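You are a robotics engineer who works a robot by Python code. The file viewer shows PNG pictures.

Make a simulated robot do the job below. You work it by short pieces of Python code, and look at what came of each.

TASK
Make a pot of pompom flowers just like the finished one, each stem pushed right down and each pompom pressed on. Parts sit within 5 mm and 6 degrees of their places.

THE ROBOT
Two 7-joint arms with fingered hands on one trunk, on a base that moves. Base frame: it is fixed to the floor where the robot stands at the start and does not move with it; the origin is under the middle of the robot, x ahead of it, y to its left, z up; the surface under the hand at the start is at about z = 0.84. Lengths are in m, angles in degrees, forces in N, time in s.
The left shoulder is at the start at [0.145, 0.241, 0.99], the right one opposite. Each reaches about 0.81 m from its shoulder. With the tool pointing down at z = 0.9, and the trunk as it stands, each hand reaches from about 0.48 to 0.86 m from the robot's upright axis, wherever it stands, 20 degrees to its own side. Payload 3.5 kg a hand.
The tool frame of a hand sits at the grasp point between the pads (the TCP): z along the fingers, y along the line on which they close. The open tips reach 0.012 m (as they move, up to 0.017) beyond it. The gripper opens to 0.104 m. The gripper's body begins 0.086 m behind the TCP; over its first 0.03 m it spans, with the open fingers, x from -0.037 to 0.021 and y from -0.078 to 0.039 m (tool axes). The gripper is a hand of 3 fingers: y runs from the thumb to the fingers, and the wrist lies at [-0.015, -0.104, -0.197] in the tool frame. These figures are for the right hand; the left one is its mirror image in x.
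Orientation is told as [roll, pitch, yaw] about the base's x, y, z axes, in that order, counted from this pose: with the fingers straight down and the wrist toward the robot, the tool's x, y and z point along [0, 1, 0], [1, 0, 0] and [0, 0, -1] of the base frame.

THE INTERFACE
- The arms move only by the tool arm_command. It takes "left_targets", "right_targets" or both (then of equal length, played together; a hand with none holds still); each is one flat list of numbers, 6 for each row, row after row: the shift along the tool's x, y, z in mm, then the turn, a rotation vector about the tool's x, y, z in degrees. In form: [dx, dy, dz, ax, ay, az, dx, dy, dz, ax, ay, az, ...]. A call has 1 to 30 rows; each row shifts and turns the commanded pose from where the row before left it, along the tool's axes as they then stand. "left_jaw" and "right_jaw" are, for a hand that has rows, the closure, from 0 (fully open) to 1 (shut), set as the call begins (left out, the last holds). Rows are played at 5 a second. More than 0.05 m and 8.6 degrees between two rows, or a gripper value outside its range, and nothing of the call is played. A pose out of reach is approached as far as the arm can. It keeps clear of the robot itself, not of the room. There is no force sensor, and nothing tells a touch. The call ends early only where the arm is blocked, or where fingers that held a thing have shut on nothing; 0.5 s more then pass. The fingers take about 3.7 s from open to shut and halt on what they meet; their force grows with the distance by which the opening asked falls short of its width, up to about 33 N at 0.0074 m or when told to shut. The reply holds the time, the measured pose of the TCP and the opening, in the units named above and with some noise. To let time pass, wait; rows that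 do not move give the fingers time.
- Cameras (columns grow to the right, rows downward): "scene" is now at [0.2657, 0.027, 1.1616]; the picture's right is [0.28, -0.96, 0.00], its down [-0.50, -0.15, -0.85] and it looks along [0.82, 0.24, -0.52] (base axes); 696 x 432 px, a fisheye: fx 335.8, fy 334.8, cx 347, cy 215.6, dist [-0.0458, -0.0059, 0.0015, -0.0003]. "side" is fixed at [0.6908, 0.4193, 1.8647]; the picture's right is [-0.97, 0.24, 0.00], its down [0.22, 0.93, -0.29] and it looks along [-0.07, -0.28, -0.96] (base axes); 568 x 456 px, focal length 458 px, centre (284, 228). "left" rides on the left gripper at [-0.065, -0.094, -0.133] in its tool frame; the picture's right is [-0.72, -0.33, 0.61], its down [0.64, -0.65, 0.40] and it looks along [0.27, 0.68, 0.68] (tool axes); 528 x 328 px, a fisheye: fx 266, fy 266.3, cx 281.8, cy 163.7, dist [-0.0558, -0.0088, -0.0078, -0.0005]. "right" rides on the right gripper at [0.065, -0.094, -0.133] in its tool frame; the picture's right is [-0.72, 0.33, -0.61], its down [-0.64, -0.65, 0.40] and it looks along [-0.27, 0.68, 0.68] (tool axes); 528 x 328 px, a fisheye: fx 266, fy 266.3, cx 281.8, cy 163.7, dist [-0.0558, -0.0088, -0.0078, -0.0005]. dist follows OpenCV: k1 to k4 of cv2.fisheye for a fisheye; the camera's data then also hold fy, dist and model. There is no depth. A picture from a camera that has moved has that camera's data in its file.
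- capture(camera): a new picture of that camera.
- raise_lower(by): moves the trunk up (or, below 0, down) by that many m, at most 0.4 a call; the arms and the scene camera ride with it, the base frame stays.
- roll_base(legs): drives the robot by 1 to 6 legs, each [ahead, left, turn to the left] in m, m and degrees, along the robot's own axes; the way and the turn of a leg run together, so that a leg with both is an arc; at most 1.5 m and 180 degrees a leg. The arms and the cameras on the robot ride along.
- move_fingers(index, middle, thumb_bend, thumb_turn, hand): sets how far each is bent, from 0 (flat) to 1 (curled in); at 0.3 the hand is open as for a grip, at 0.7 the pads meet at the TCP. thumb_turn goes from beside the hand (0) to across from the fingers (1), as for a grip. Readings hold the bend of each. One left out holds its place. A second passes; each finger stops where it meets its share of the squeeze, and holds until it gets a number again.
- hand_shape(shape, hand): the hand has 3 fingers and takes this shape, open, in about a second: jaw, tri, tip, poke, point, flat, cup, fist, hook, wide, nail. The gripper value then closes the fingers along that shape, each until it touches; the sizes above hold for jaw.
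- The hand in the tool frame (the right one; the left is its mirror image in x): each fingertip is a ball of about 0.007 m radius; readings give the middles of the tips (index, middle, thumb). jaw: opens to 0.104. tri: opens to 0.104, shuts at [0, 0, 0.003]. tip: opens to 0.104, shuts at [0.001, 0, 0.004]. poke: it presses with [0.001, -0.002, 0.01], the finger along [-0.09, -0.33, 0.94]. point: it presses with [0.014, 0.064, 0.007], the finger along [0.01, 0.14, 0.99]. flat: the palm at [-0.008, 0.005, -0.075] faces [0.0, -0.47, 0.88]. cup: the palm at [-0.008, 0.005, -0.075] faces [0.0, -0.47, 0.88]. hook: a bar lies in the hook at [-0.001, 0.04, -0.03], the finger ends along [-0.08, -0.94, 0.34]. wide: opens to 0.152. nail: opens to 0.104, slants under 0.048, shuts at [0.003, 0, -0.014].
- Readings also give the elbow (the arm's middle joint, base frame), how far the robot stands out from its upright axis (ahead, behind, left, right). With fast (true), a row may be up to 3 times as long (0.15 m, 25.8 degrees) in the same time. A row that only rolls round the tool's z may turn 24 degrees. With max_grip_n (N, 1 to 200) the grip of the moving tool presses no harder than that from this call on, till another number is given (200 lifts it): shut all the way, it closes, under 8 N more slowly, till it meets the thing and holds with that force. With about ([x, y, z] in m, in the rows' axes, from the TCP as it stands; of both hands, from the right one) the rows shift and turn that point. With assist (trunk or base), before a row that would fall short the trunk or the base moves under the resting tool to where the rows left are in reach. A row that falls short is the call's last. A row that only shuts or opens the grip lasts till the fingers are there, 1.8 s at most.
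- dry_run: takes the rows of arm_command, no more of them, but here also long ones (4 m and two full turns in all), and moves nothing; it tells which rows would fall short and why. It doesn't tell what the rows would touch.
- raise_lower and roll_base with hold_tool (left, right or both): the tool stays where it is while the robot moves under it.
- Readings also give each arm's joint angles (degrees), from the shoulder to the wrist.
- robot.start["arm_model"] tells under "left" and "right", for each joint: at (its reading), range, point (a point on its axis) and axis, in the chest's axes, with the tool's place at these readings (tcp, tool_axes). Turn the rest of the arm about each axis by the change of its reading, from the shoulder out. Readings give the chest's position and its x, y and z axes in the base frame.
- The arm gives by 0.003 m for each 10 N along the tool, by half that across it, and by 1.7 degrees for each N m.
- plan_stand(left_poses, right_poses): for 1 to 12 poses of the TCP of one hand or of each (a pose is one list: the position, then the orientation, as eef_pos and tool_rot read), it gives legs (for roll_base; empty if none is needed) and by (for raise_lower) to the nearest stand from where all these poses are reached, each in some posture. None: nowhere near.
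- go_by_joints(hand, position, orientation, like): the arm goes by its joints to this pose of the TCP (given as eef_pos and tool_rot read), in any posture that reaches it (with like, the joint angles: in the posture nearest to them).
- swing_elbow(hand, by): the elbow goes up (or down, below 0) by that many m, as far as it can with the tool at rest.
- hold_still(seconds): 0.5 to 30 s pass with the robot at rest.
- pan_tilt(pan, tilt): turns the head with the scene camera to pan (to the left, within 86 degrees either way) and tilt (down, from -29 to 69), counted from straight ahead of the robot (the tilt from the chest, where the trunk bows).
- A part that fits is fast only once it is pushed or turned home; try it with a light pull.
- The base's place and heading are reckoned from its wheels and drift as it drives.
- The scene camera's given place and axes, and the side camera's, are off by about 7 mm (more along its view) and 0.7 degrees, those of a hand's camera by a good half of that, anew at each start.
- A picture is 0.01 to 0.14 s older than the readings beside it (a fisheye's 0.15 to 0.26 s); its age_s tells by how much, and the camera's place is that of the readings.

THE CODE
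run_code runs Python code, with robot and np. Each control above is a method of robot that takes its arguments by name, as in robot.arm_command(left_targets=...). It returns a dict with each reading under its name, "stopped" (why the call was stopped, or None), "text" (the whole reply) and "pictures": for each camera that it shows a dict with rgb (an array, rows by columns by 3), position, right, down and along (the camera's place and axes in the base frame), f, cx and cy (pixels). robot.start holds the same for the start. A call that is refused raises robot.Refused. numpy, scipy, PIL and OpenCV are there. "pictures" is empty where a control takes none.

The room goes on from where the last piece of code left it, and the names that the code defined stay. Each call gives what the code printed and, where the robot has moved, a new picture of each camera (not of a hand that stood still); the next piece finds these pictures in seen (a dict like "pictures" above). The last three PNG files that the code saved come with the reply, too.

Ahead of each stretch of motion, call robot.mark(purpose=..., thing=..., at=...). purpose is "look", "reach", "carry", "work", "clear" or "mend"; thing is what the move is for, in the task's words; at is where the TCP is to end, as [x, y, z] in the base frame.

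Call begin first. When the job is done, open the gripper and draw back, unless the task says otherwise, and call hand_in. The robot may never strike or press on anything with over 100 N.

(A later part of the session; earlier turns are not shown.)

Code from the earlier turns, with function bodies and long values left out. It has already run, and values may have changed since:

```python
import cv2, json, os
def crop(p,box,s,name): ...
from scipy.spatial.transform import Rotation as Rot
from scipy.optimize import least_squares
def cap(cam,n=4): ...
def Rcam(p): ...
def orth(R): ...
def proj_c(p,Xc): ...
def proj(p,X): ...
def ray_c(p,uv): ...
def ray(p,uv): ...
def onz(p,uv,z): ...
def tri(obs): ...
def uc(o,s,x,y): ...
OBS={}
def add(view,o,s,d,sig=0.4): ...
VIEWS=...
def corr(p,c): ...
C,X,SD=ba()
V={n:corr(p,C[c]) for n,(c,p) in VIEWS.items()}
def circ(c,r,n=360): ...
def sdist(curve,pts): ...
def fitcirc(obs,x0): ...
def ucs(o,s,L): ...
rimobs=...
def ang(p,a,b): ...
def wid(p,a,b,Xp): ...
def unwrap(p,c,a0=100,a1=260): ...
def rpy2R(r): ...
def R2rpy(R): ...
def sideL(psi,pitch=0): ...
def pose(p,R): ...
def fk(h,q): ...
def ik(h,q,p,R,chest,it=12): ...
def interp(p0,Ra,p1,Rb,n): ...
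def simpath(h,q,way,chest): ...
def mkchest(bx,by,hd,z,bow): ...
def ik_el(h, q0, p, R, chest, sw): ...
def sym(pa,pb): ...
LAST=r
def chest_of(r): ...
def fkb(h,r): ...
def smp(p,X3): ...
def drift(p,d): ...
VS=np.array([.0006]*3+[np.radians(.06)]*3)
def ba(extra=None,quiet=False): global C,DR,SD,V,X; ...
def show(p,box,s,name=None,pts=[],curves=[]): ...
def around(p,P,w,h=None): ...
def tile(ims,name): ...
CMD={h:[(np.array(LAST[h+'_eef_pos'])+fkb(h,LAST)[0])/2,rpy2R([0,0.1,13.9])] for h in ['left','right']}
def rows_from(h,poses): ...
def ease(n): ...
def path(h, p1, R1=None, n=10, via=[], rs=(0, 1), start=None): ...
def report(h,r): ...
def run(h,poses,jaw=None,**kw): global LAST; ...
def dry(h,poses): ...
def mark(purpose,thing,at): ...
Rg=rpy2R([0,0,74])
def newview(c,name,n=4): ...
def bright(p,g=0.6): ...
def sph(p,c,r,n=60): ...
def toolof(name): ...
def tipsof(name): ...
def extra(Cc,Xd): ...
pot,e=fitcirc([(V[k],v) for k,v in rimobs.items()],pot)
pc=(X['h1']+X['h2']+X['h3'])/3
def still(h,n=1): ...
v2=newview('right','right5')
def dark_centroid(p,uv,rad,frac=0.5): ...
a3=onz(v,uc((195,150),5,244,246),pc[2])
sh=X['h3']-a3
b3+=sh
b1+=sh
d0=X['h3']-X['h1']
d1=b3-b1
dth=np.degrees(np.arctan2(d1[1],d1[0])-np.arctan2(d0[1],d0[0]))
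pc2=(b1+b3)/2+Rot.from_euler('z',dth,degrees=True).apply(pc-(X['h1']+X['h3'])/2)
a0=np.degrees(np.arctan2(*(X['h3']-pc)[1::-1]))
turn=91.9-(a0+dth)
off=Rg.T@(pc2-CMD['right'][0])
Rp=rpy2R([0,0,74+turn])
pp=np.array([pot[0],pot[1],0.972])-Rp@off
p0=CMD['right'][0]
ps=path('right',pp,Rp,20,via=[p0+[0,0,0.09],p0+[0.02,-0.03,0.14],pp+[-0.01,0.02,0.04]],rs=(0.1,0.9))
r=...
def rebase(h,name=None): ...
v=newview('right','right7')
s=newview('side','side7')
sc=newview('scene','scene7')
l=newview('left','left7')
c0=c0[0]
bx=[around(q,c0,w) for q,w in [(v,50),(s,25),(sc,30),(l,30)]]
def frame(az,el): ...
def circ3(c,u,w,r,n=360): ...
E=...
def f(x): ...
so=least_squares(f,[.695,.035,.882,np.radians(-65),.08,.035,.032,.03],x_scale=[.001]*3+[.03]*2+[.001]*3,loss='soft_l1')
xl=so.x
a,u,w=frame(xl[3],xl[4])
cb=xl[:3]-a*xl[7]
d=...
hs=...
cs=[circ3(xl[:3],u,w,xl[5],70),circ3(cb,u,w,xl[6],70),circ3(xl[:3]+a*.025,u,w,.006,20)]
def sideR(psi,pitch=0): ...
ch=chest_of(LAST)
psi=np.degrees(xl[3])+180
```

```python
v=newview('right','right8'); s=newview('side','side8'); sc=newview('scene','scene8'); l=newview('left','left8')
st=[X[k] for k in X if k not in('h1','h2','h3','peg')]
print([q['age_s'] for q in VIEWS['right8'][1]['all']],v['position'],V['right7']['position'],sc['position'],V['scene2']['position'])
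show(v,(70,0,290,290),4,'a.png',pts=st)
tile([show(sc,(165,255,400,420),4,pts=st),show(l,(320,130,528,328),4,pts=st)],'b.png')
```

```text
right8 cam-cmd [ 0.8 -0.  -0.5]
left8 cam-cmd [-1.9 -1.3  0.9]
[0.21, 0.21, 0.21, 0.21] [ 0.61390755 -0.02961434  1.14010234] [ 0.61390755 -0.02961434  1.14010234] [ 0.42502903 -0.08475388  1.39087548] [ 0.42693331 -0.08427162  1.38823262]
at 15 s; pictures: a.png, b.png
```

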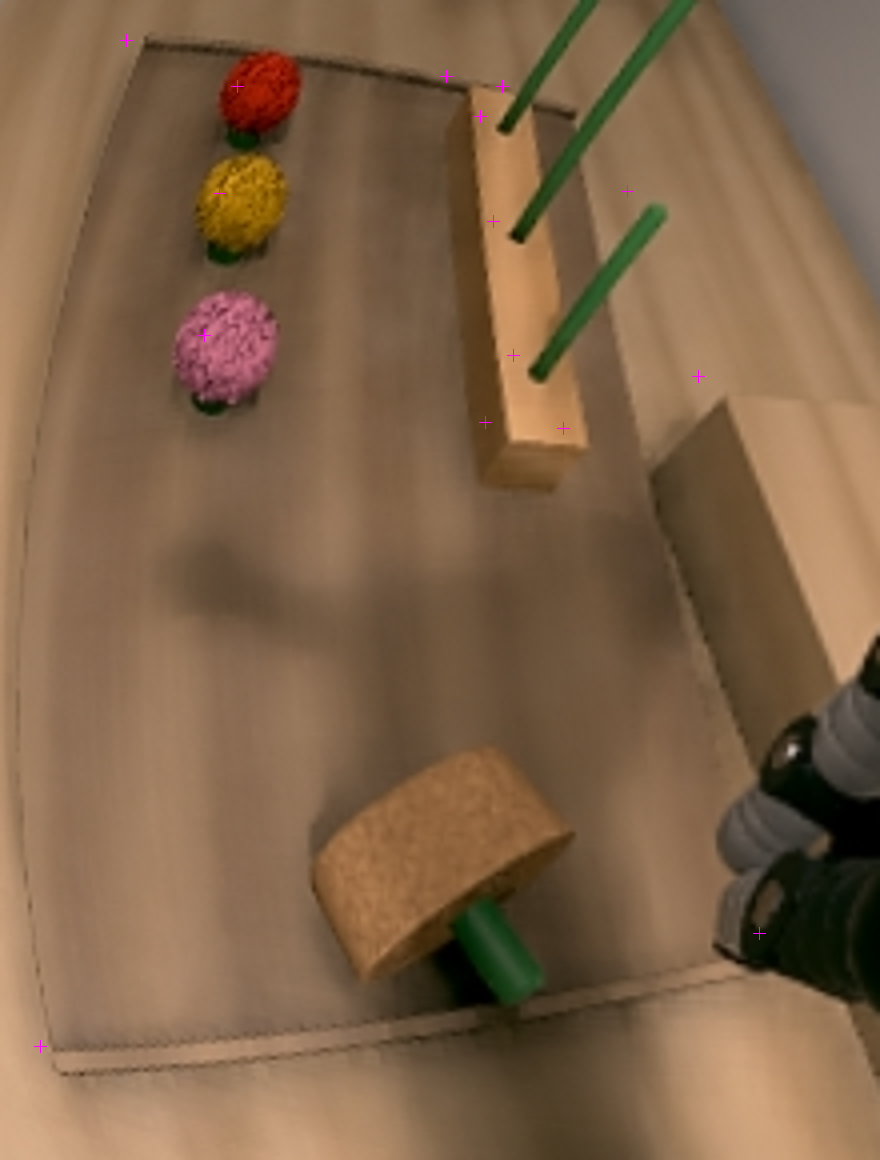

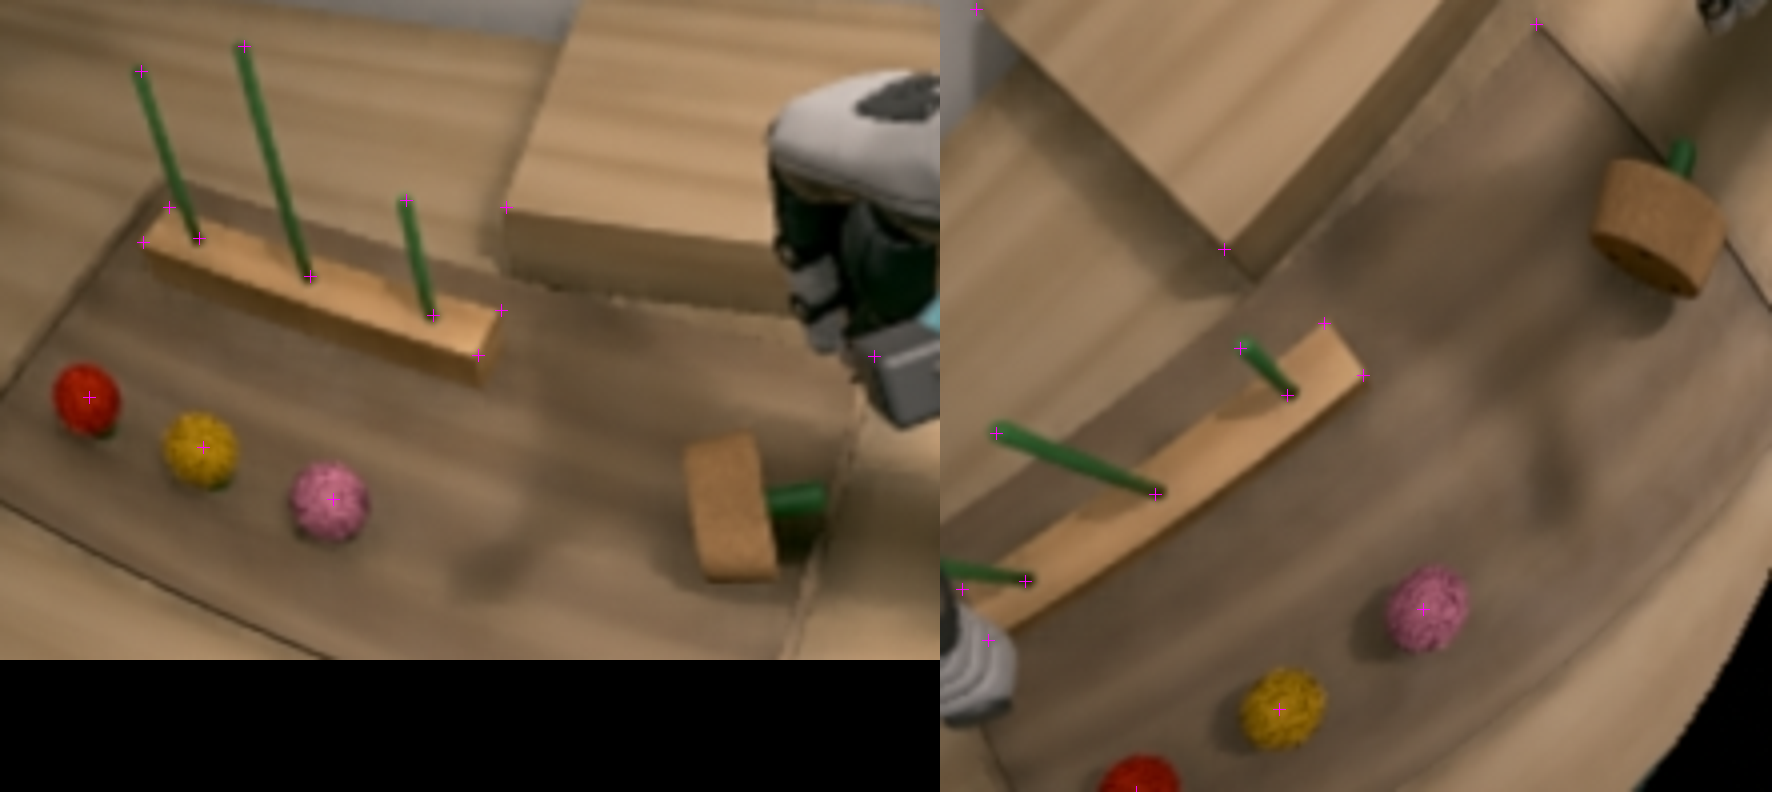

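```python
mark('mend','cork plug',CMD['right'][0])
r=LAST=robot.hold_still(seconds=0.5); report('right',r)
v=newview('right','right9'); s=newview('side','side9'); sc=newview('scene','scene9'); l=newview('left','left9')
rebase('right','right9')
show(v,(70,0,270,135),6,'a.png',pts=st)
show(bright(v,.8),(118,154,228,264),10,'b.png')
tile([show(s,bx[1],12),show(bright(sc,.8),bx[2],10),show(bright(l,.7),bx[3],10)],'c.png')
```

```text
t 15.8 right stopped=None cmd [0.7095 0.0148 1.0108] | eef-cmd [-0.2  0.2  0.2] fk-cmd [-0.7 -0.4 -0.3]
   rot err [-0.12 -0.    0.08] open 0.0 q [86.4, 17.4, -79.8, 104.6, 57.1, -70.9, 43.9] elbow [0.6852, -0.3599, 1.1673] chest [0.3085, -0.141, 1.2167]
   tips [[0.0063, 0.0039, 0.0044], [-0.0111, 0.0022, 0.0033], [-0.0009, -0.0064, 0.0018]]
right9 cam-cmd [ 0.9  0.3 -0.4]
left9 cam-cmd [-1.9 -1.1  0.8]
rebased [[0.7093 0.015  1.011 ]
 [0.7088 0.0144 1.0106]
 [0.7103 0.0148 1.0102]] [ 0.41 -0.54 58.1 ]
at 16 s; pictures: scene, side, a.png, b.png, c.png
```

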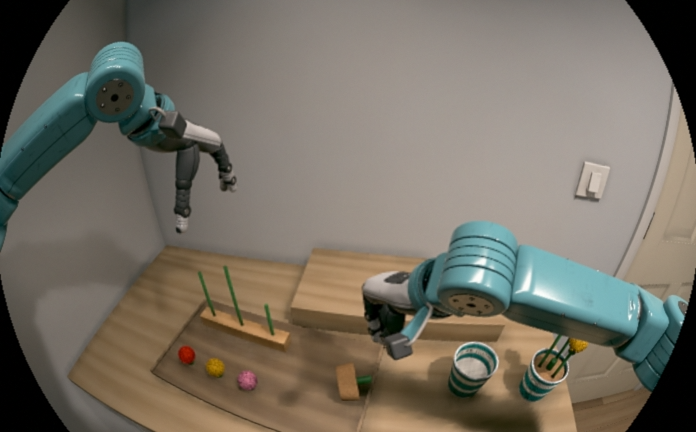

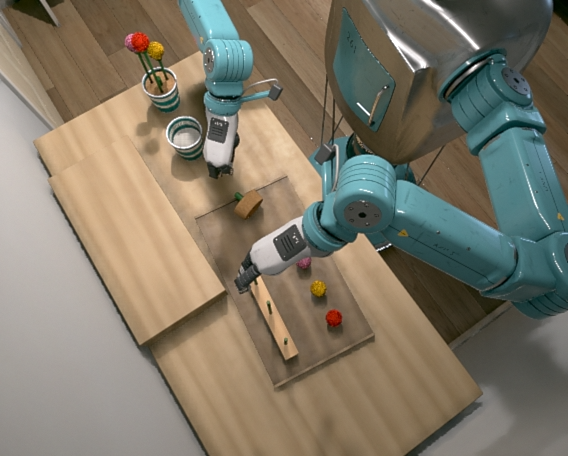

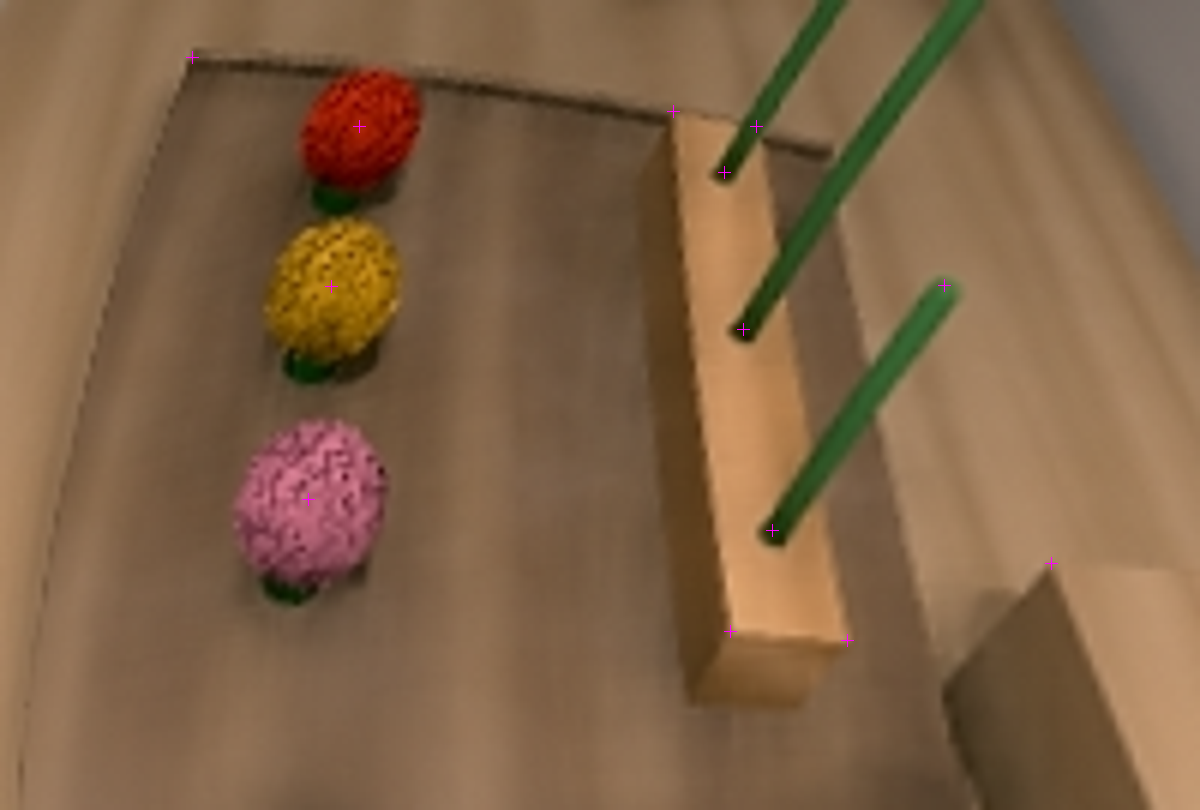

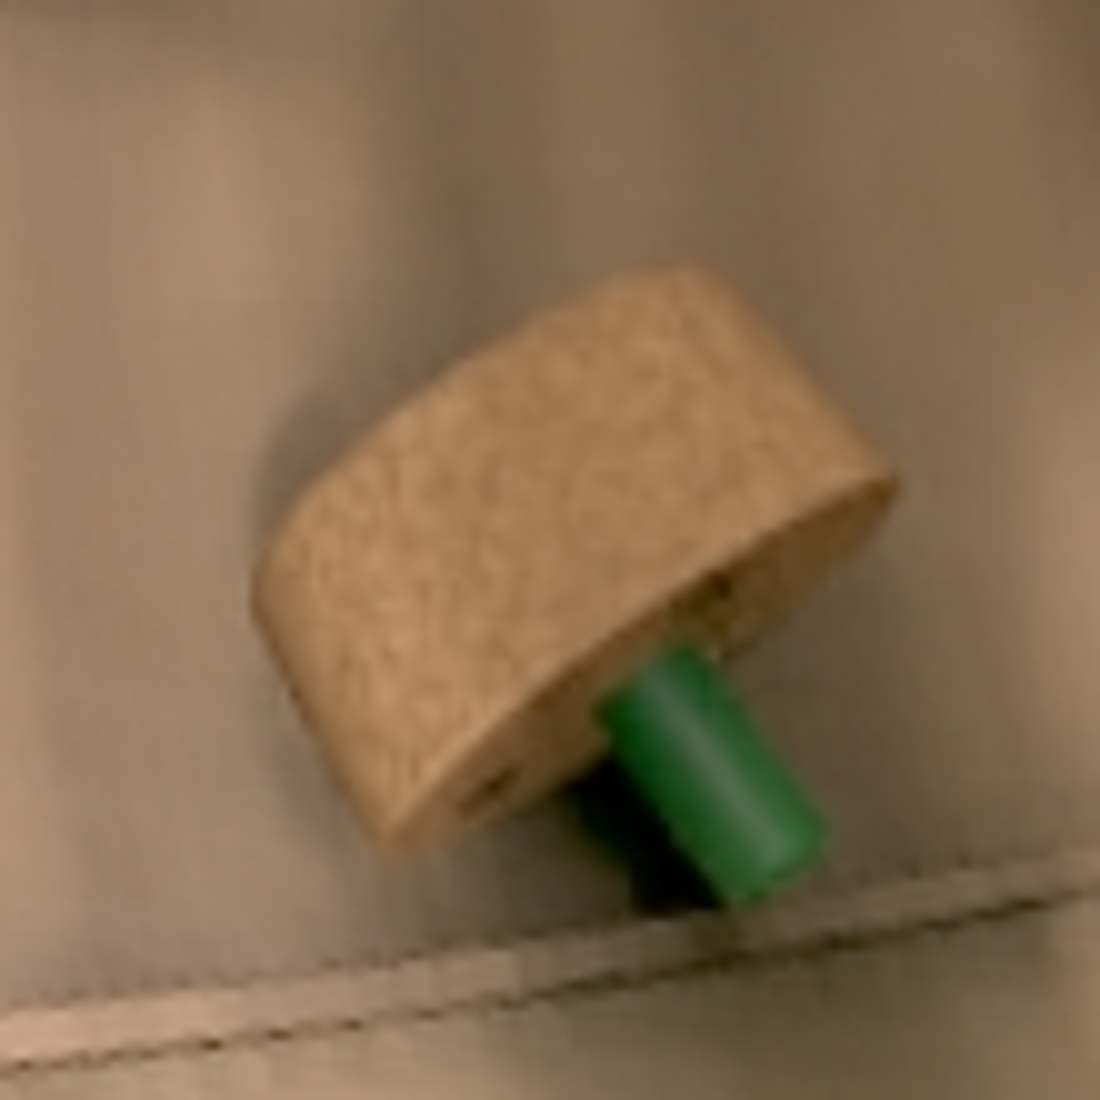

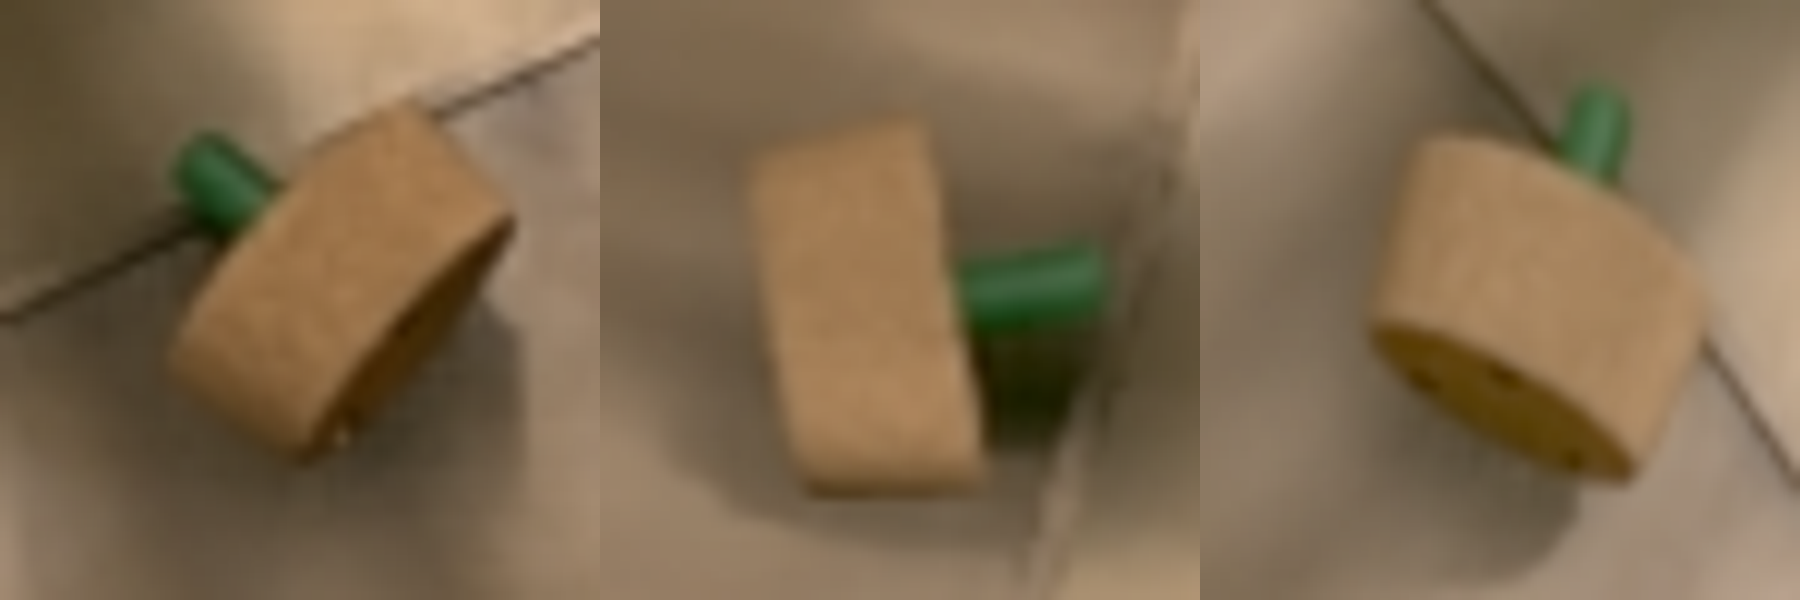

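```python
import inspect
add('right9',(70,0),6,dict(pink=(311,503),yel=(333,290),red=(362,130),Stop=(946,289),Sb=(774,536),Lb=(743,332),Mb=(725,176),rk1=(733,636),rk2=(851,645),rk3=(673,113),ri1=(1053,566),tr2=(194,54)),0.35)
def track(src,dst,keys,w=7,sig=0.35):
    ga=cv2.cvtColor(VIEWS[src][1]['rgb'],cv2.COLOR_RGB2GRAY).astype(np.float32); gb=cv2.cvtColor(VIEWS[dst][1]['rgb'],cv2.COLOR_RGB2GRAY).astype(np.float32)
    for k in keys:
        u=[e[1] for e in OBS[k] if e[0]==src][0]; u2=proj(V[dst],X[k])[0]
        def pat(g,c,w): 
            t=np.arange(-w*8,w*8+1)/8; xx,yy=np.meshgrid(c[0]+t,c[1]+t); return cv2.remap(g,xx.astype(np.float32),yy.astype(np.float32),cv2.INTER_CUBIC)
        m=cv2.matchTemplate(pat(gb,u2,w+3),pat(ga,u,w),cv2.TM_CCOEFF_NORMED); _,mx,_,loc=cv2.minMaxLoc(m)
        if mx>0.9: OBS[k]=[e for e in OBS[k] if e[0]!=dst]+[(dst,u2+np.array(loc)/8-3,sig)]
        print(k,round(mx,2),np.array(loc)/8-3,end='; ')
    print()
ks=['pink','yel','Stop','Ltop','Sb','Lb','Mb','rk1','rk2','ri1']
track('left1','left9',ks,11); track('scene2','scene9',ks+['red','Mtop','rk3'],11)
LOOSE={'right3':4,'left1':4,'scene1':4,'scene2':3}
_VS=VS.copy()
def BA(quiet=False):
    global VS
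    names=[k for k in OBS if len(OBS[k])>1]
    vns=[vn for vn in VIEWS if any(n==vn for k in names for n,_,_ in OBS[k])]
    VS=np.array([_VS*LOOSE.get(vn,1.2) for vn in vns]); ba(extra,quiet)
    for vn in VIEWS:
        if VIEWS[vn][0]=='side' and vn not in vns: V[vn]=drift(V[vn],DR)
BA()
for k in ['peg','pink','Sb','Mb','t1']: print(k,X[k].round(4),(SD[k]*1e3).round(1))
pot,e=fitcirc([(V[k],v_) for k,v_ in rimobs.items()],pot); print('pot',pot.round(4),e)
v,s,sc,l=[V[k+'9'] for k in ['right','side','scene','left']]
E=[(v,(118,154),10,[(900,482),(393,857),(480,738),(580,653),(700,563),(810,502),(500,805),(790,612),(865,535)],[(253,590),(310,490),(430,385),(560,303),(675,264)],(785,868),1.5),(s,)+E[1][1:],(sc,)+E[2][1:],(l,)+E[3][1:]]
so=least_squares(f,[.695,.04,.882,np.radians(-55),.08,.035,.032,.03],x_scale=[.001]*3+[.03]*2+[.001]*3,loss='soft_l1'); xl=so.x
print(xl[:3].round(4),np.degrees(xl[3:5]).round(1),xl[5:].round(4),np.sqrt(np.mean(so.fun**2)))
a,u,w=frame(xl[3],xl[4]); cb=xl[:3]-a*xl[7]
hol=lambda c,t:np.array([c+.021*(u*np.cos(t+k*2*np.pi/3)+w*np.sin(t+k*2*np.pi/3)) for k in range(3)])
hs=least_squares(lambda t:(proj(l,hol(cb,t[0]))+t[1:]-ucs((466,156),10,[(225,381),(300,372),(378,459)])).ravel(),[-.5,0,0]); print(np.degrees(hs.x[0]),hs.x[1:],hs.fun.round(1))
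cs=[circ3(xl[:3],u,w,xl[5],70),circ3(cb,u,w,xl[6],70),circ3(xl[:3]+a*.025,u,w,.006,20)]
tile([show(bright(v,.8),(128,164,228,264),6,curves=cs,pts=hol(xl[:3],hs.x[0])),show(s,bx[1],10,curves=cs),show(bright(sc,.8),bx[2],8,curves=cs)],'a.png')
psi=np.degrees(xl[3])+180
for pit in (25,32,40):
    Rk=sideR(psi,pit); g=xl[:3]-a*.004
    simpath('right',LAST['right_joint angles'],[('pre',g-Rk[:,2]*.03+[0,0,.03],Rk),('grip',g,Rk)],ch)
```

```text
pink 0.91 [ 1.  -0.5]; yel 0.9 [0.5 0. ]; Stop 0.99 [ 0.875 -0.75 ]; Ltop 0.99 [ 0.625 -0.625]; Sb 1.0 [ 0.75  -0.375]; Lb 0.99 [ 0.875 -0.625]; Mb 0.99 [ 0.5   -0.625]; rk1 1.0 [ 0.75  -0.375]; rk2 0.92 [ 0.875 -0.875]; ri1 1.0 [ 0.875 -0.875]; 
pink 0.91 [-0.75  0.25]; yel 0.89 [-0.875  0.   ]; Stop 1.0 [-0.625  0.25 ]; Ltop 1.0 [-1.  0.]; Sb 1.0 [-0.625 -0.125]; Lb 1.0 [-0.875  0.   ]; Mb 1.0 [-0.625  0.125]; rk1 1.0 [-1.125  0.5  ]; rk2 0.99 [-0.875  0.125]; ri1 1.0 [-0.625  0.375]; red 0.96 [-0.75  0.  ]; Mtop 1.0 [-0.875  0.   ]; rk3 0.99 [-0.625  0.125]; 
rms 0.53 drift [ 0.3 -0.6 -0.4]
scene [ 3.3 -5.3  8.5] [ 0.2   0.86 -0.21] sd [1.3 0.8 0.9] [0.12 0.16 0.1 ]
side [1.7 2.3 1.6] [ 0.11 -0.02 -0.52] sd [2.5 2.6 3.4] [0.15 0.14 0.16]
left [ 0.4 -0.7  0.1] [-0.08  0.06 -0.05] sd [1.4 1.2 1.4] [0.15 0.15 0.13]
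right [4.4 0.1 8.1] [-0.12  0.04  0.06] sd [0.6 0.7 1.4] [0.15 0.13 0.12]
  outlier ri3 right0 [0.4 1.9]
peg [0.6675 0.0996 0.9009] [1.2 1.1 1.8]
pink [0.5948 0.2059 0.8734] [1.1 1.4 1.8]
Sb [0.7067 0.2338 0.8766] [1.3 1.5 1.9]
Mb [0.6736 0.371  0.8768] [1.4 2.1 1.9]
t1 [ 0.6694 -0.4402  0.8358] [2.3 2.7 2.3]
pot [ 0.7925 -0.1352  0.9266  0.0392] 0.3782215543892897
[0.6935 0.043  0.8829] [-53.5   6.1] [0.0346 0.0307 0.0295] 0.36493827702670484
-36.29458305770763 [-0.11067641  0.11454662] [-0.1  0.   0.  -0.1  0.1  0.1]
pre      [ 49.  27. -65.  90.  93. -27.  27.] err 0.000 elbow [ 0.61 -0.43  1.02] wrist [ 0.73 -0.19  0.99] zmin 1.02 wall -0.59 j6min 27
grip     [ 45.  22. -65.  84.  94. -24.  20.] err 0.000 elbow [ 0.59 -0.41  1.  ] wrist [ 0.72 -0.16  0.95] zmin 1.00 wall -0.59 j6min 24
pre      [ 54.  28. -68.  94.  78. -29.  42.] err 0.000 elbow [ 0.62 -0.44  1.03] wrist [ 0.73 -0.18  1.02] zmin 1.03 wall -0.59 j6min 29
grip     [ 50.  24. -71.  88.  77. -24.  37.] err 0.000 elbow [ 0.61 -0.41  1.01] wrist [ 0.71 -0.16  0.97] zmin 1.01 wall -0.60 j6min 24
pre      [ 57.  28. -70.  98.  64. -35.  54.] err 0.000 elbow [ 0.63 -0.43  1.04] wrist [ 0.72 -0.16  1.05] zmin 1.04 wall -0.59 j6min 35
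grip     [ 53.  23. -72.  92.  60. -30.  52.] err 0.000 elbow [ 0.62 -0.41  1.02] wrist [ 0.7  -0.15  1.  ] zmin 1.02 wall -0.60 j6min 30
at 16 s; pictures: a.png
```

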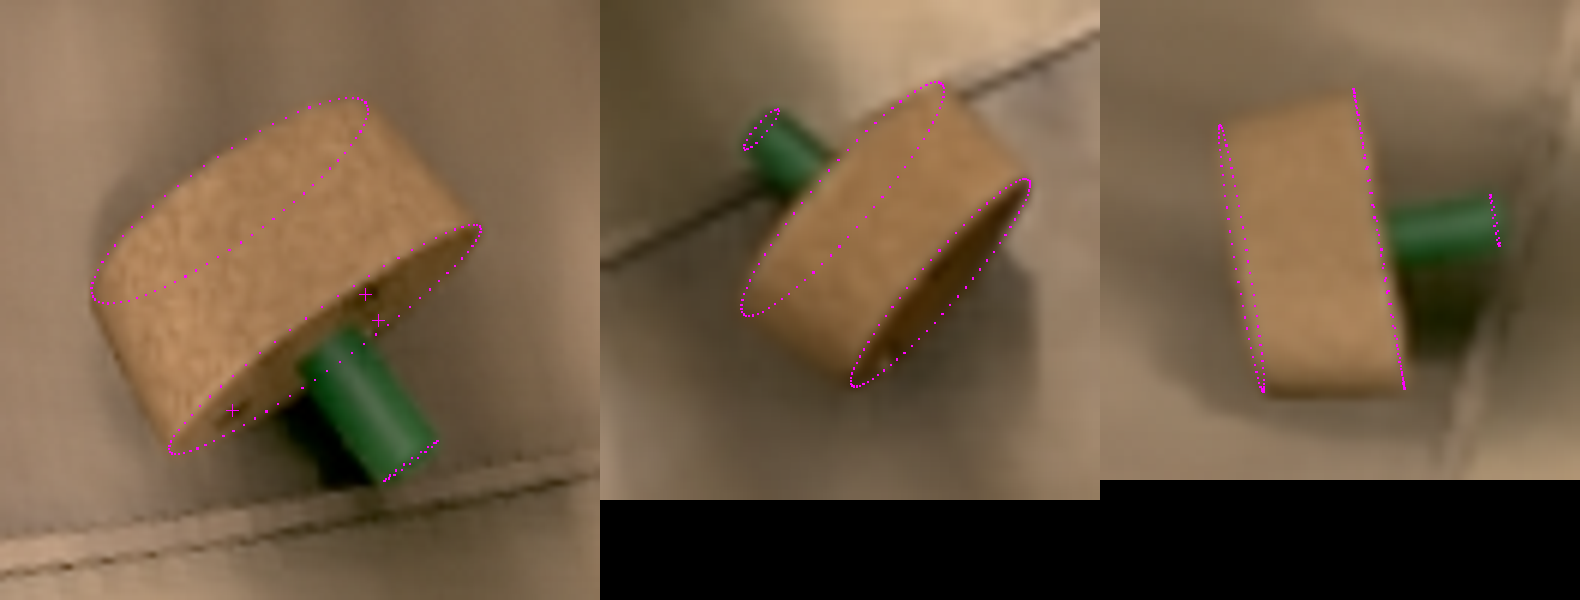

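```python
def settle(ps,n=1): return ps+[ps[-1]]*n
def go(h,ps,purpose,thing,jaw=None,**kw):
    d=robot.dry_run(**{h+'_targets':rows_from(h,ps)})
    if 'every row is in reach' not in d['text']: print('NOT RUN:',d['text']); raise RuntimeError('reach')
    mark(purpose,thing,ps[-1][0]); r=run(h,ps,jaw,**kw)
    if r['stopped']: rebase(h); raise RuntimeError('stopped')
    return r
Rk=sideR(psi,42); G=np.array([-0.0015,0,0.0035]); gk=xl[:3]-a*0.010-Rk@G-[0,0,0.0007]
Bp=np.stack([u,w,a],1); Rel=Rk.T@Bp; offp=Rk.T@(xl[:3]-gk)
Rput=Rot.from_euler('z',8.2,degrees=True).as_matrix()@Rel.T
simpath('right',LAST['right_joint angles'],[('pre',gk+[0,0,.03],Rk),('grip',gk,Rk),('lift',gk+[0,0,.06],Rk),('put',np.array([pot[0],pot[1],.975])-Rput@offp,Rput)],ch)
r=go('right',settle(path('right',gk+[0.003,-0.004,0.028],Rk,16,rs=(0,0.85))),'mend','cork plug',jaw=0.12)
v=newview('right','right10')
show(bright(v,.7),(150,110,400,328),5,'a.png',curves=cs+[sph(v,c,.007,30) for c in tipsof('right10')])
```

```text
pre      [ 56.  24. -71.  97.  55. -36.  59.] err 0.000 elbow [ 0.63 -0.41  1.03] wrist [ 0.7  -0.14  1.04] zmin 1.03 wall -0.58 j6min 36
grip     [ 54.  23. -73.  93.  56. -32.  56.] err 0.000 elbow [ 0.62 -0.41  1.02] wrist [ 0.7  -0.14  1.01] zmin 1.02 wall -0.60 j6min 32
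lift     [ 58.  24. -70. 100.  56. -40.  62.] err 0.000 elbow [ 0.63 -0.41  1.04] wrist [ 0.7  -0.14  1.07] zmin 1.03 wall -0.60 j6min 33
put      [  88.   10.  -94.   93.   39. -113.   70.] err 0.000 elbow [ 0.68 -0.32  1.17] wrist [ 0.67 -0.05  1.14] zmin 1.06 wall -0.54 j6min 48
t 19.4 right stopped=None cmd [0.6915 0.0457 0.9126] | eef-cmd [-0.6 -0.8 -0.4] fk-cmd [0.7 0.4 0.3]
   rot err [ 0.2  -0.1  -0.34] open 0.0903 q [55.6, 24.3, -71.3, 97.0, 55.7, -35.3, 58.5] elbow [0.6238, -0.4116, 1.0325] chest [0.31, -0.1404, 1.2175]
   tips [[0.0056, 0.0531, 0.0032], [-0.0108, 0.053, 0.0039], [-0.0003, -0.0547, 0.0033]]
right10 cam-cmd [-1.   0.3 -0.1]
at 19 s; pictures: scene, right, side, a.png
```

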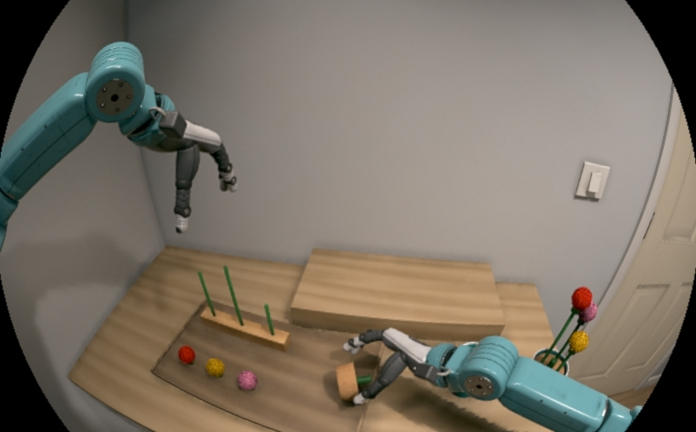

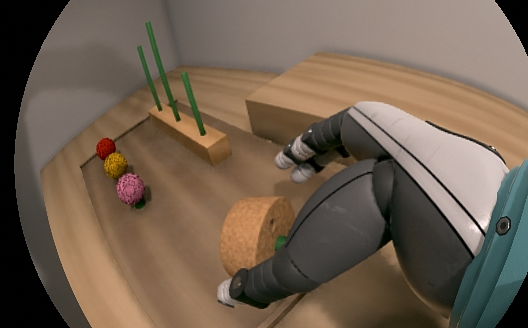

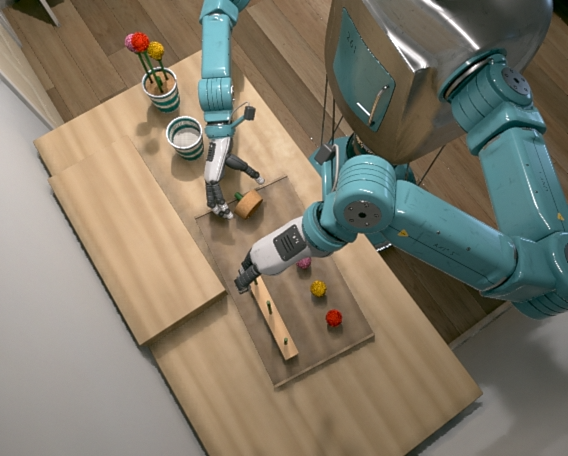

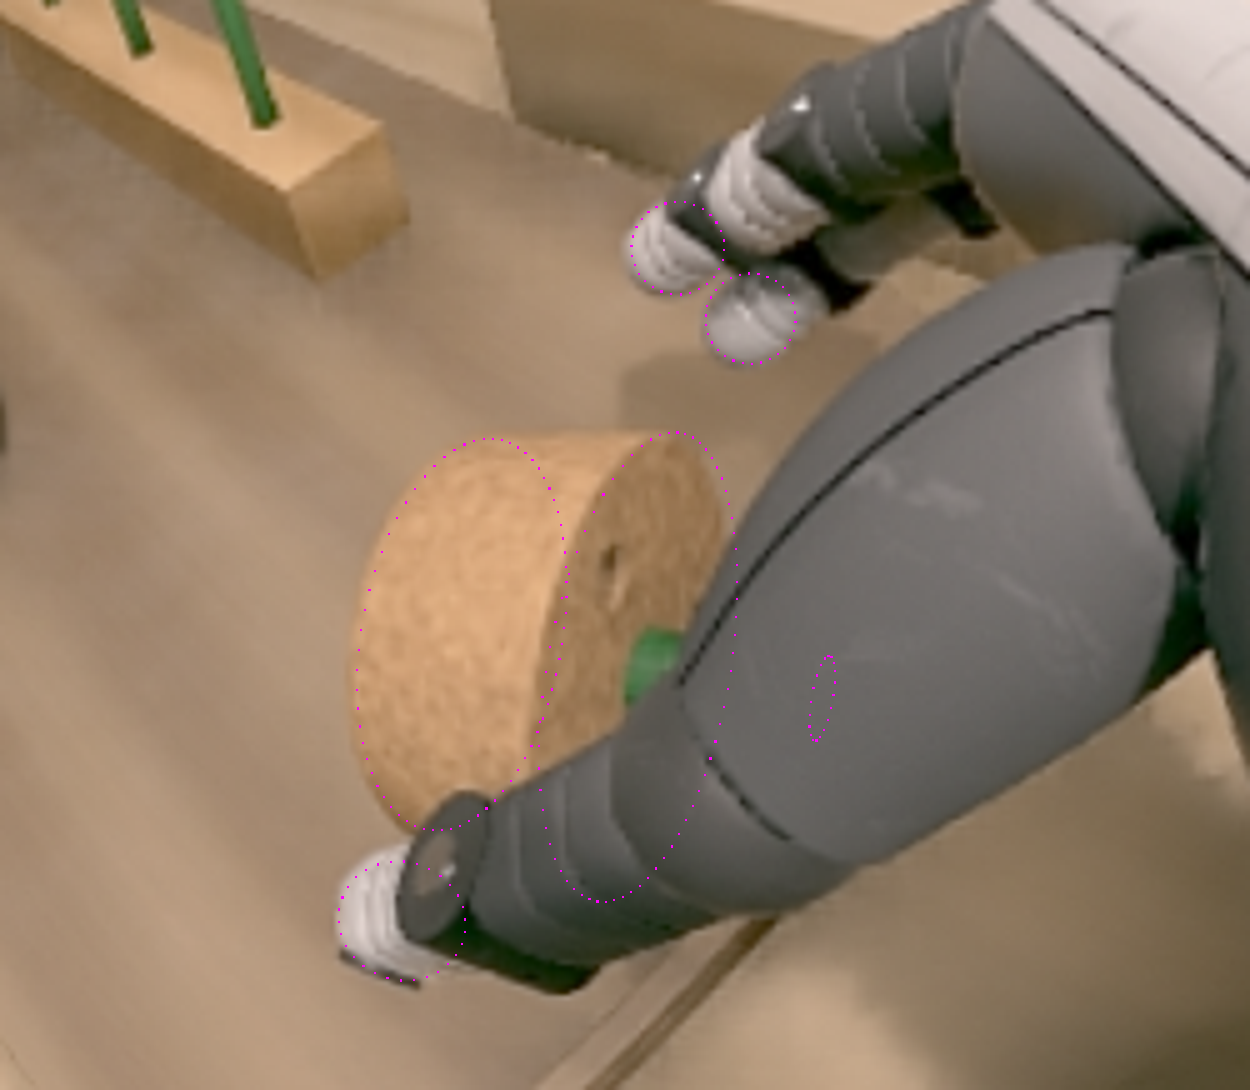

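```python
gk2=gk-a*0.001
r=go('right',path('right',gk2,Rk,5),'mend','cork plug',jaw=0.22)
r=run('right',still('right',1),jaw=1.0,max_grip_n=8)
r=run('right',still('right',2))
v=newview('right','right11')
show(bright(v,.7),(180,130,400,328),5,'a.png',curves=cs+[sph(v,c,.007,30) for c in tipsof('right11')])
```

```text
t 20.7 right stopped=None cmd [0.6879 0.0505 0.8845] | eef-cmd [-0.8  0.5  1.2] fk-cmd [1.1 1.2 0.6]
   rot err [ 0.14 -0.02 -0.34] open 0.0829 q [53.4, 22.5, -72.5, 93.1, 54.9, -32.3, 56.3] elbow [0.6189, -0.4028, 1.0249] chest [0.31, -0.1405, 1.2175]
   tips [[0.0062, 0.0484, 0.0044], [-0.0106, 0.0481, 0.0041], [0.0, -0.0493, 0.0026]]
t 22.6 right stopped=None cmd [0.6879 0.0505 0.8845] | eef-cmd [-0.9  1.2  1.5] fk-cmd [1.2 1.3 1.5]
   rot err [ 0.14 -0.02 -0.34] open 0.0627 q [53.4, 22.5, -72.4, 93.2, 54.8, -32.4, 56.4] elbow [0.6189, -0.4028, 1.0249] chest [0.31, -0.1405, 1.2175]
   tips [[0.0054, 0.035, 0.0044], [-0.0116, 0.0374, 0.0044], [0.0001, -0.042, 0.004]]
t 23.2 right stopped=None cmd [0.6879 0.0505 0.8845] | eef-cmd [-0.9  1.2  1.3] fk-cmd [1.2 1.3 1.5]
   rot err [ 0.14 -0.02 -0.34] open 0.062 q [53.4, 22.5, -72.4, 93.2, 54.8, -32.4, 56.4] elbow [0.6189, -0.4028, 1.0249] chest [0.31, -0.1405, 1.2175]
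   tips [[0.0054, 0.035, 0.0044], [-0.0112, 0.0363, 0.0044], [0.0001, -0.042, 0.004]]
right11 cam-cmd [-0.2  1.2  0.2]
at 23 s; pictures: scene, right, side, a.png
```

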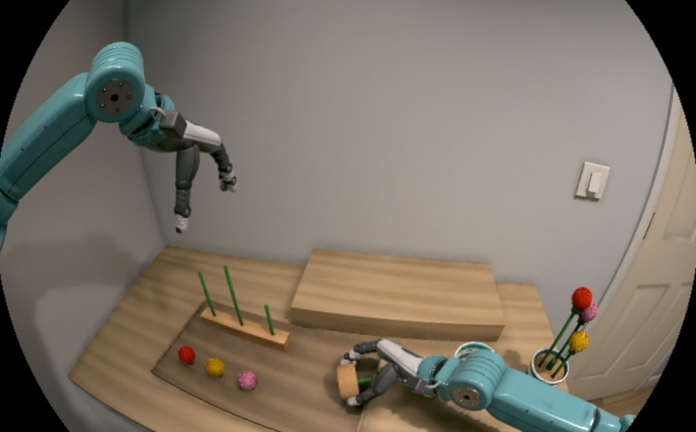

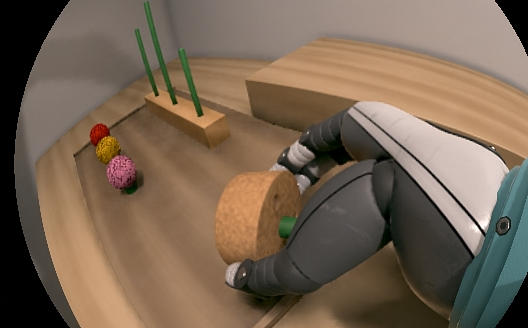

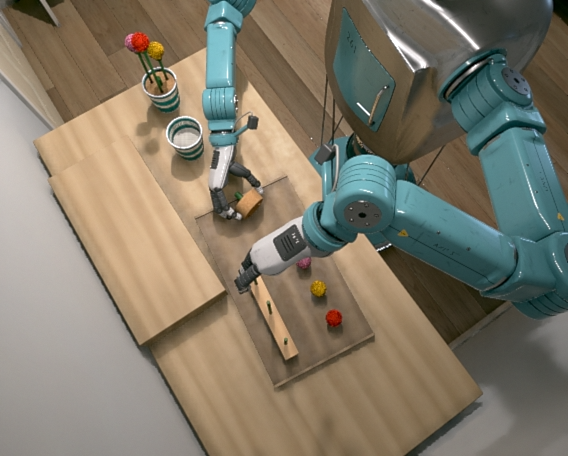

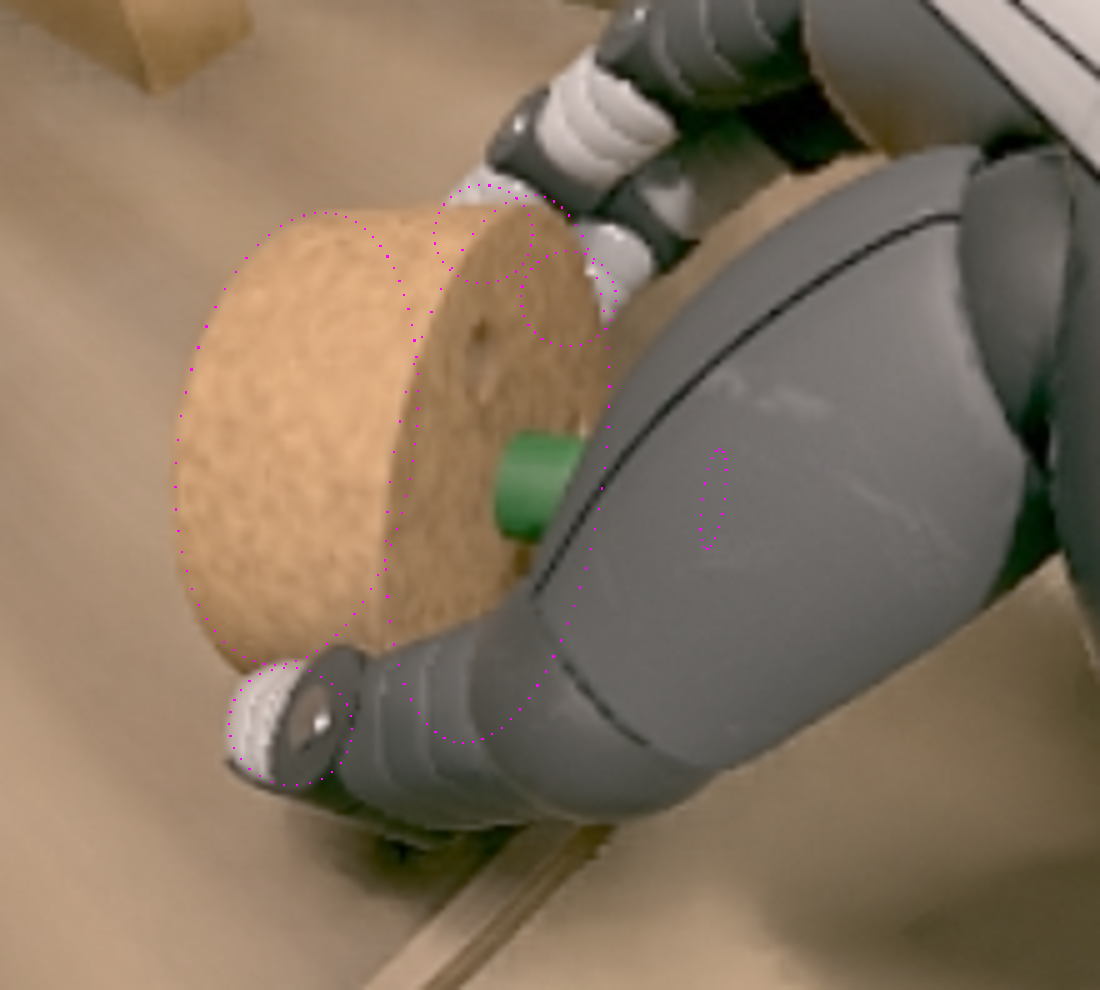

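```python
r=go('right',settle(path('right',gk2+[0,0,0.025],Rk,4)),'mend','cork plug')
v=newview('right','right12')
t11,R11=toolof('right11'); t12,R12=toolof('right12')
mv=lambda P,ta,Ra,tb,Rb:(P-ta)@Ra@Rb.T+tb
show(bright(v,.7),(180,130,400,328),5,'a.png',curves=[mv(c,t11,R11,t12,R12) for c in cs]+[sph(v,c,.007,30) for c in tipsof('right12')])
offp=R11.T@(xl[:3]-a*0.0007-u*0.0007-t11); Rel=R11.T@Bp
Rput=Rot.from_euler('z',8.2,degrees=True).as_matrix()@Rel.T
pp=np.array([pot[0],pot[1],.970])-Rput@offp; p0=CMD['right'][0]
ps=settle(path('right',pp,Rput,22,via=[p0+[0,-0.005,0.08],pp+[-0.02,0.03,0.05]],rs=(0.1,0.95)))
dry('right',ps)
```

```text
t 24.4 right stopped=None cmd [0.6879 0.0505 0.9095] | eef-cmd [0.2 0.7 1.1] fk-cmd [0.5 1.4 1.3]
   rot err [ 0.14 -0.02 -0.34] open 0.062 q [54.8, 23.1, -70.8, 96.6, 54.4, -35.9, 58.8] elbow [0.6263, -0.4041, 1.0284] chest [0.31, -0.1404, 1.2175]
   tips [[0.0054, 0.035, 0.0044], [-0.0112, 0.0363, 0.0044], [0.0001, -0.042, 0.004]]
right12 cam-cmd [-1.4  0.9  1.8]
every row is in reach
right fingertips at the last pose, as now bent (base frame): [[0.828, -0.124, 0.954], [0.831, -0.137, 0.964], [0.753, -0.139, 0.958]]
at 24 s; pictures: scene, right, side, a.png
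```

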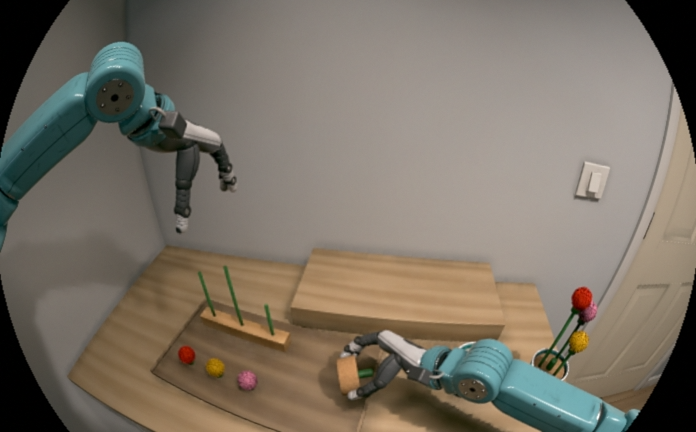

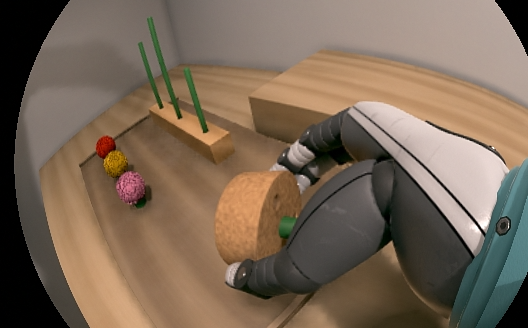

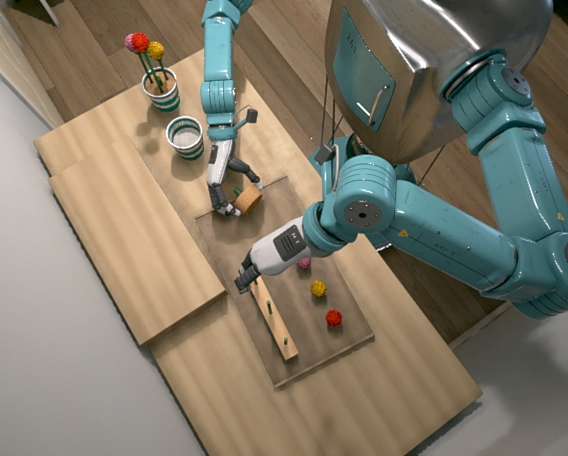

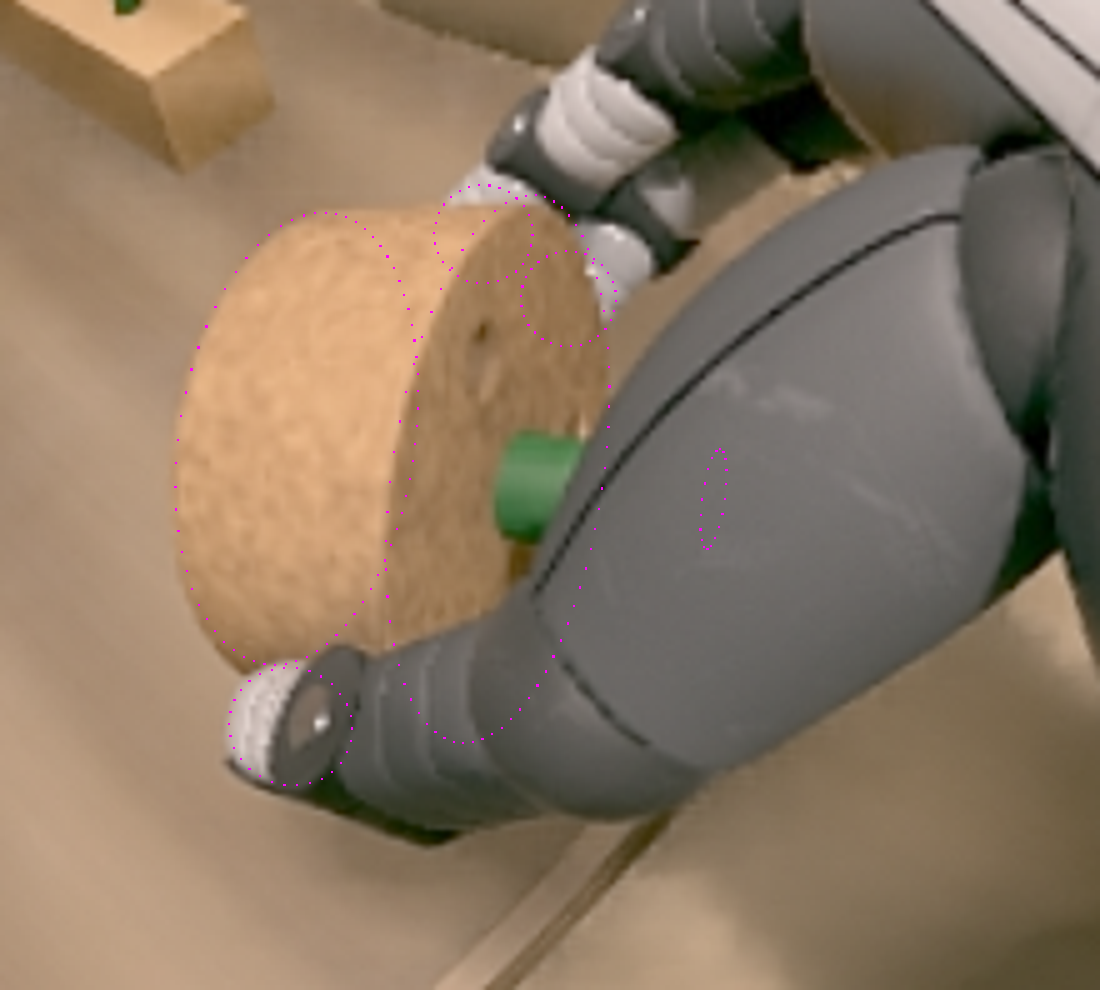

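```python
ps=settle(path('right',pp,Rput,24,via=[p0+[0,-0.005,0.08],pp+[-0.02,0.03,0.05]],rs=(0.1,0.95)))
W=np.array([p+R@[-0.015,-0.104,-0.197] for p,R in ps]); print(W[::3].round(3)); print(np.array([p for p,R in ps])[::3].round(3))
assert W[:,0].max()<0.74
r=go('right',ps,'carry','cork plug')
v=newview('right','right13'); s=newview('side','side13'); sc=newview('scene','scene13')
t13,R13=toolof('right13')
cs2=[mv(c,t11,R11,t13,R13) for c in cs]+[circ(pot[:3],pot[3],80)]
show(bright(v,.7),(160,140,330,310),6,'a.png',curves=cs2)
tile([show(s,around(s,pot[:3],40),8,curves=cs2),show(bright(sc),around(sc,pot[:3],45),7,curves=cs2)],'b.png')
```

```text
[[ 0.698 -0.137  1.034]
 [ 0.7   -0.143  1.052]
 [ 0.689 -0.135  1.11 ]
 [ 0.678 -0.119  1.163]
 [ 0.669 -0.096  1.191]
 [ 0.666 -0.07   1.188]
 [ 0.668 -0.049  1.163]
 [ 0.672 -0.04   1.135]
 [ 0.675 -0.045  1.129]]
[[ 0.688  0.05   0.913]
 [ 0.69   0.045  0.932]
 [ 0.7    0.027  0.956]
 [ 0.718 -0.005  0.975]
 [ 0.74  -0.042  0.986]
 [ 0.762 -0.079  0.987]
 [ 0.78  -0.109  0.979]
 [ 0.791 -0.127  0.967]
 [ 0.794 -0.132  0.961]]
t 29.5 right stopped=None cmd [ 0.794  -0.1316  0.9606] | eef-cmd [1.5 0.5 0.5] fk-cmd [0.2 0.2 0.4]
   rot err [ 0.1   0.13 -0.01] open 0.062 q [92.5, 9.4, -101.1, 92.2, 45.2, -108.6, 74.3] elbow [0.6842, -0.3173, 1.1881] chest [0.3087, -0.1412, 1.2182]
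   tips [[0.0054, 0.035, 0.0044], [-0.0112, 0.0363, 0.0044], [0.0001, -0.042, 0.004]]
right13 cam-cmd [1.2 0.5 1.5]
at 30 s; pictures: scene, right, side, a.png, b.png
```

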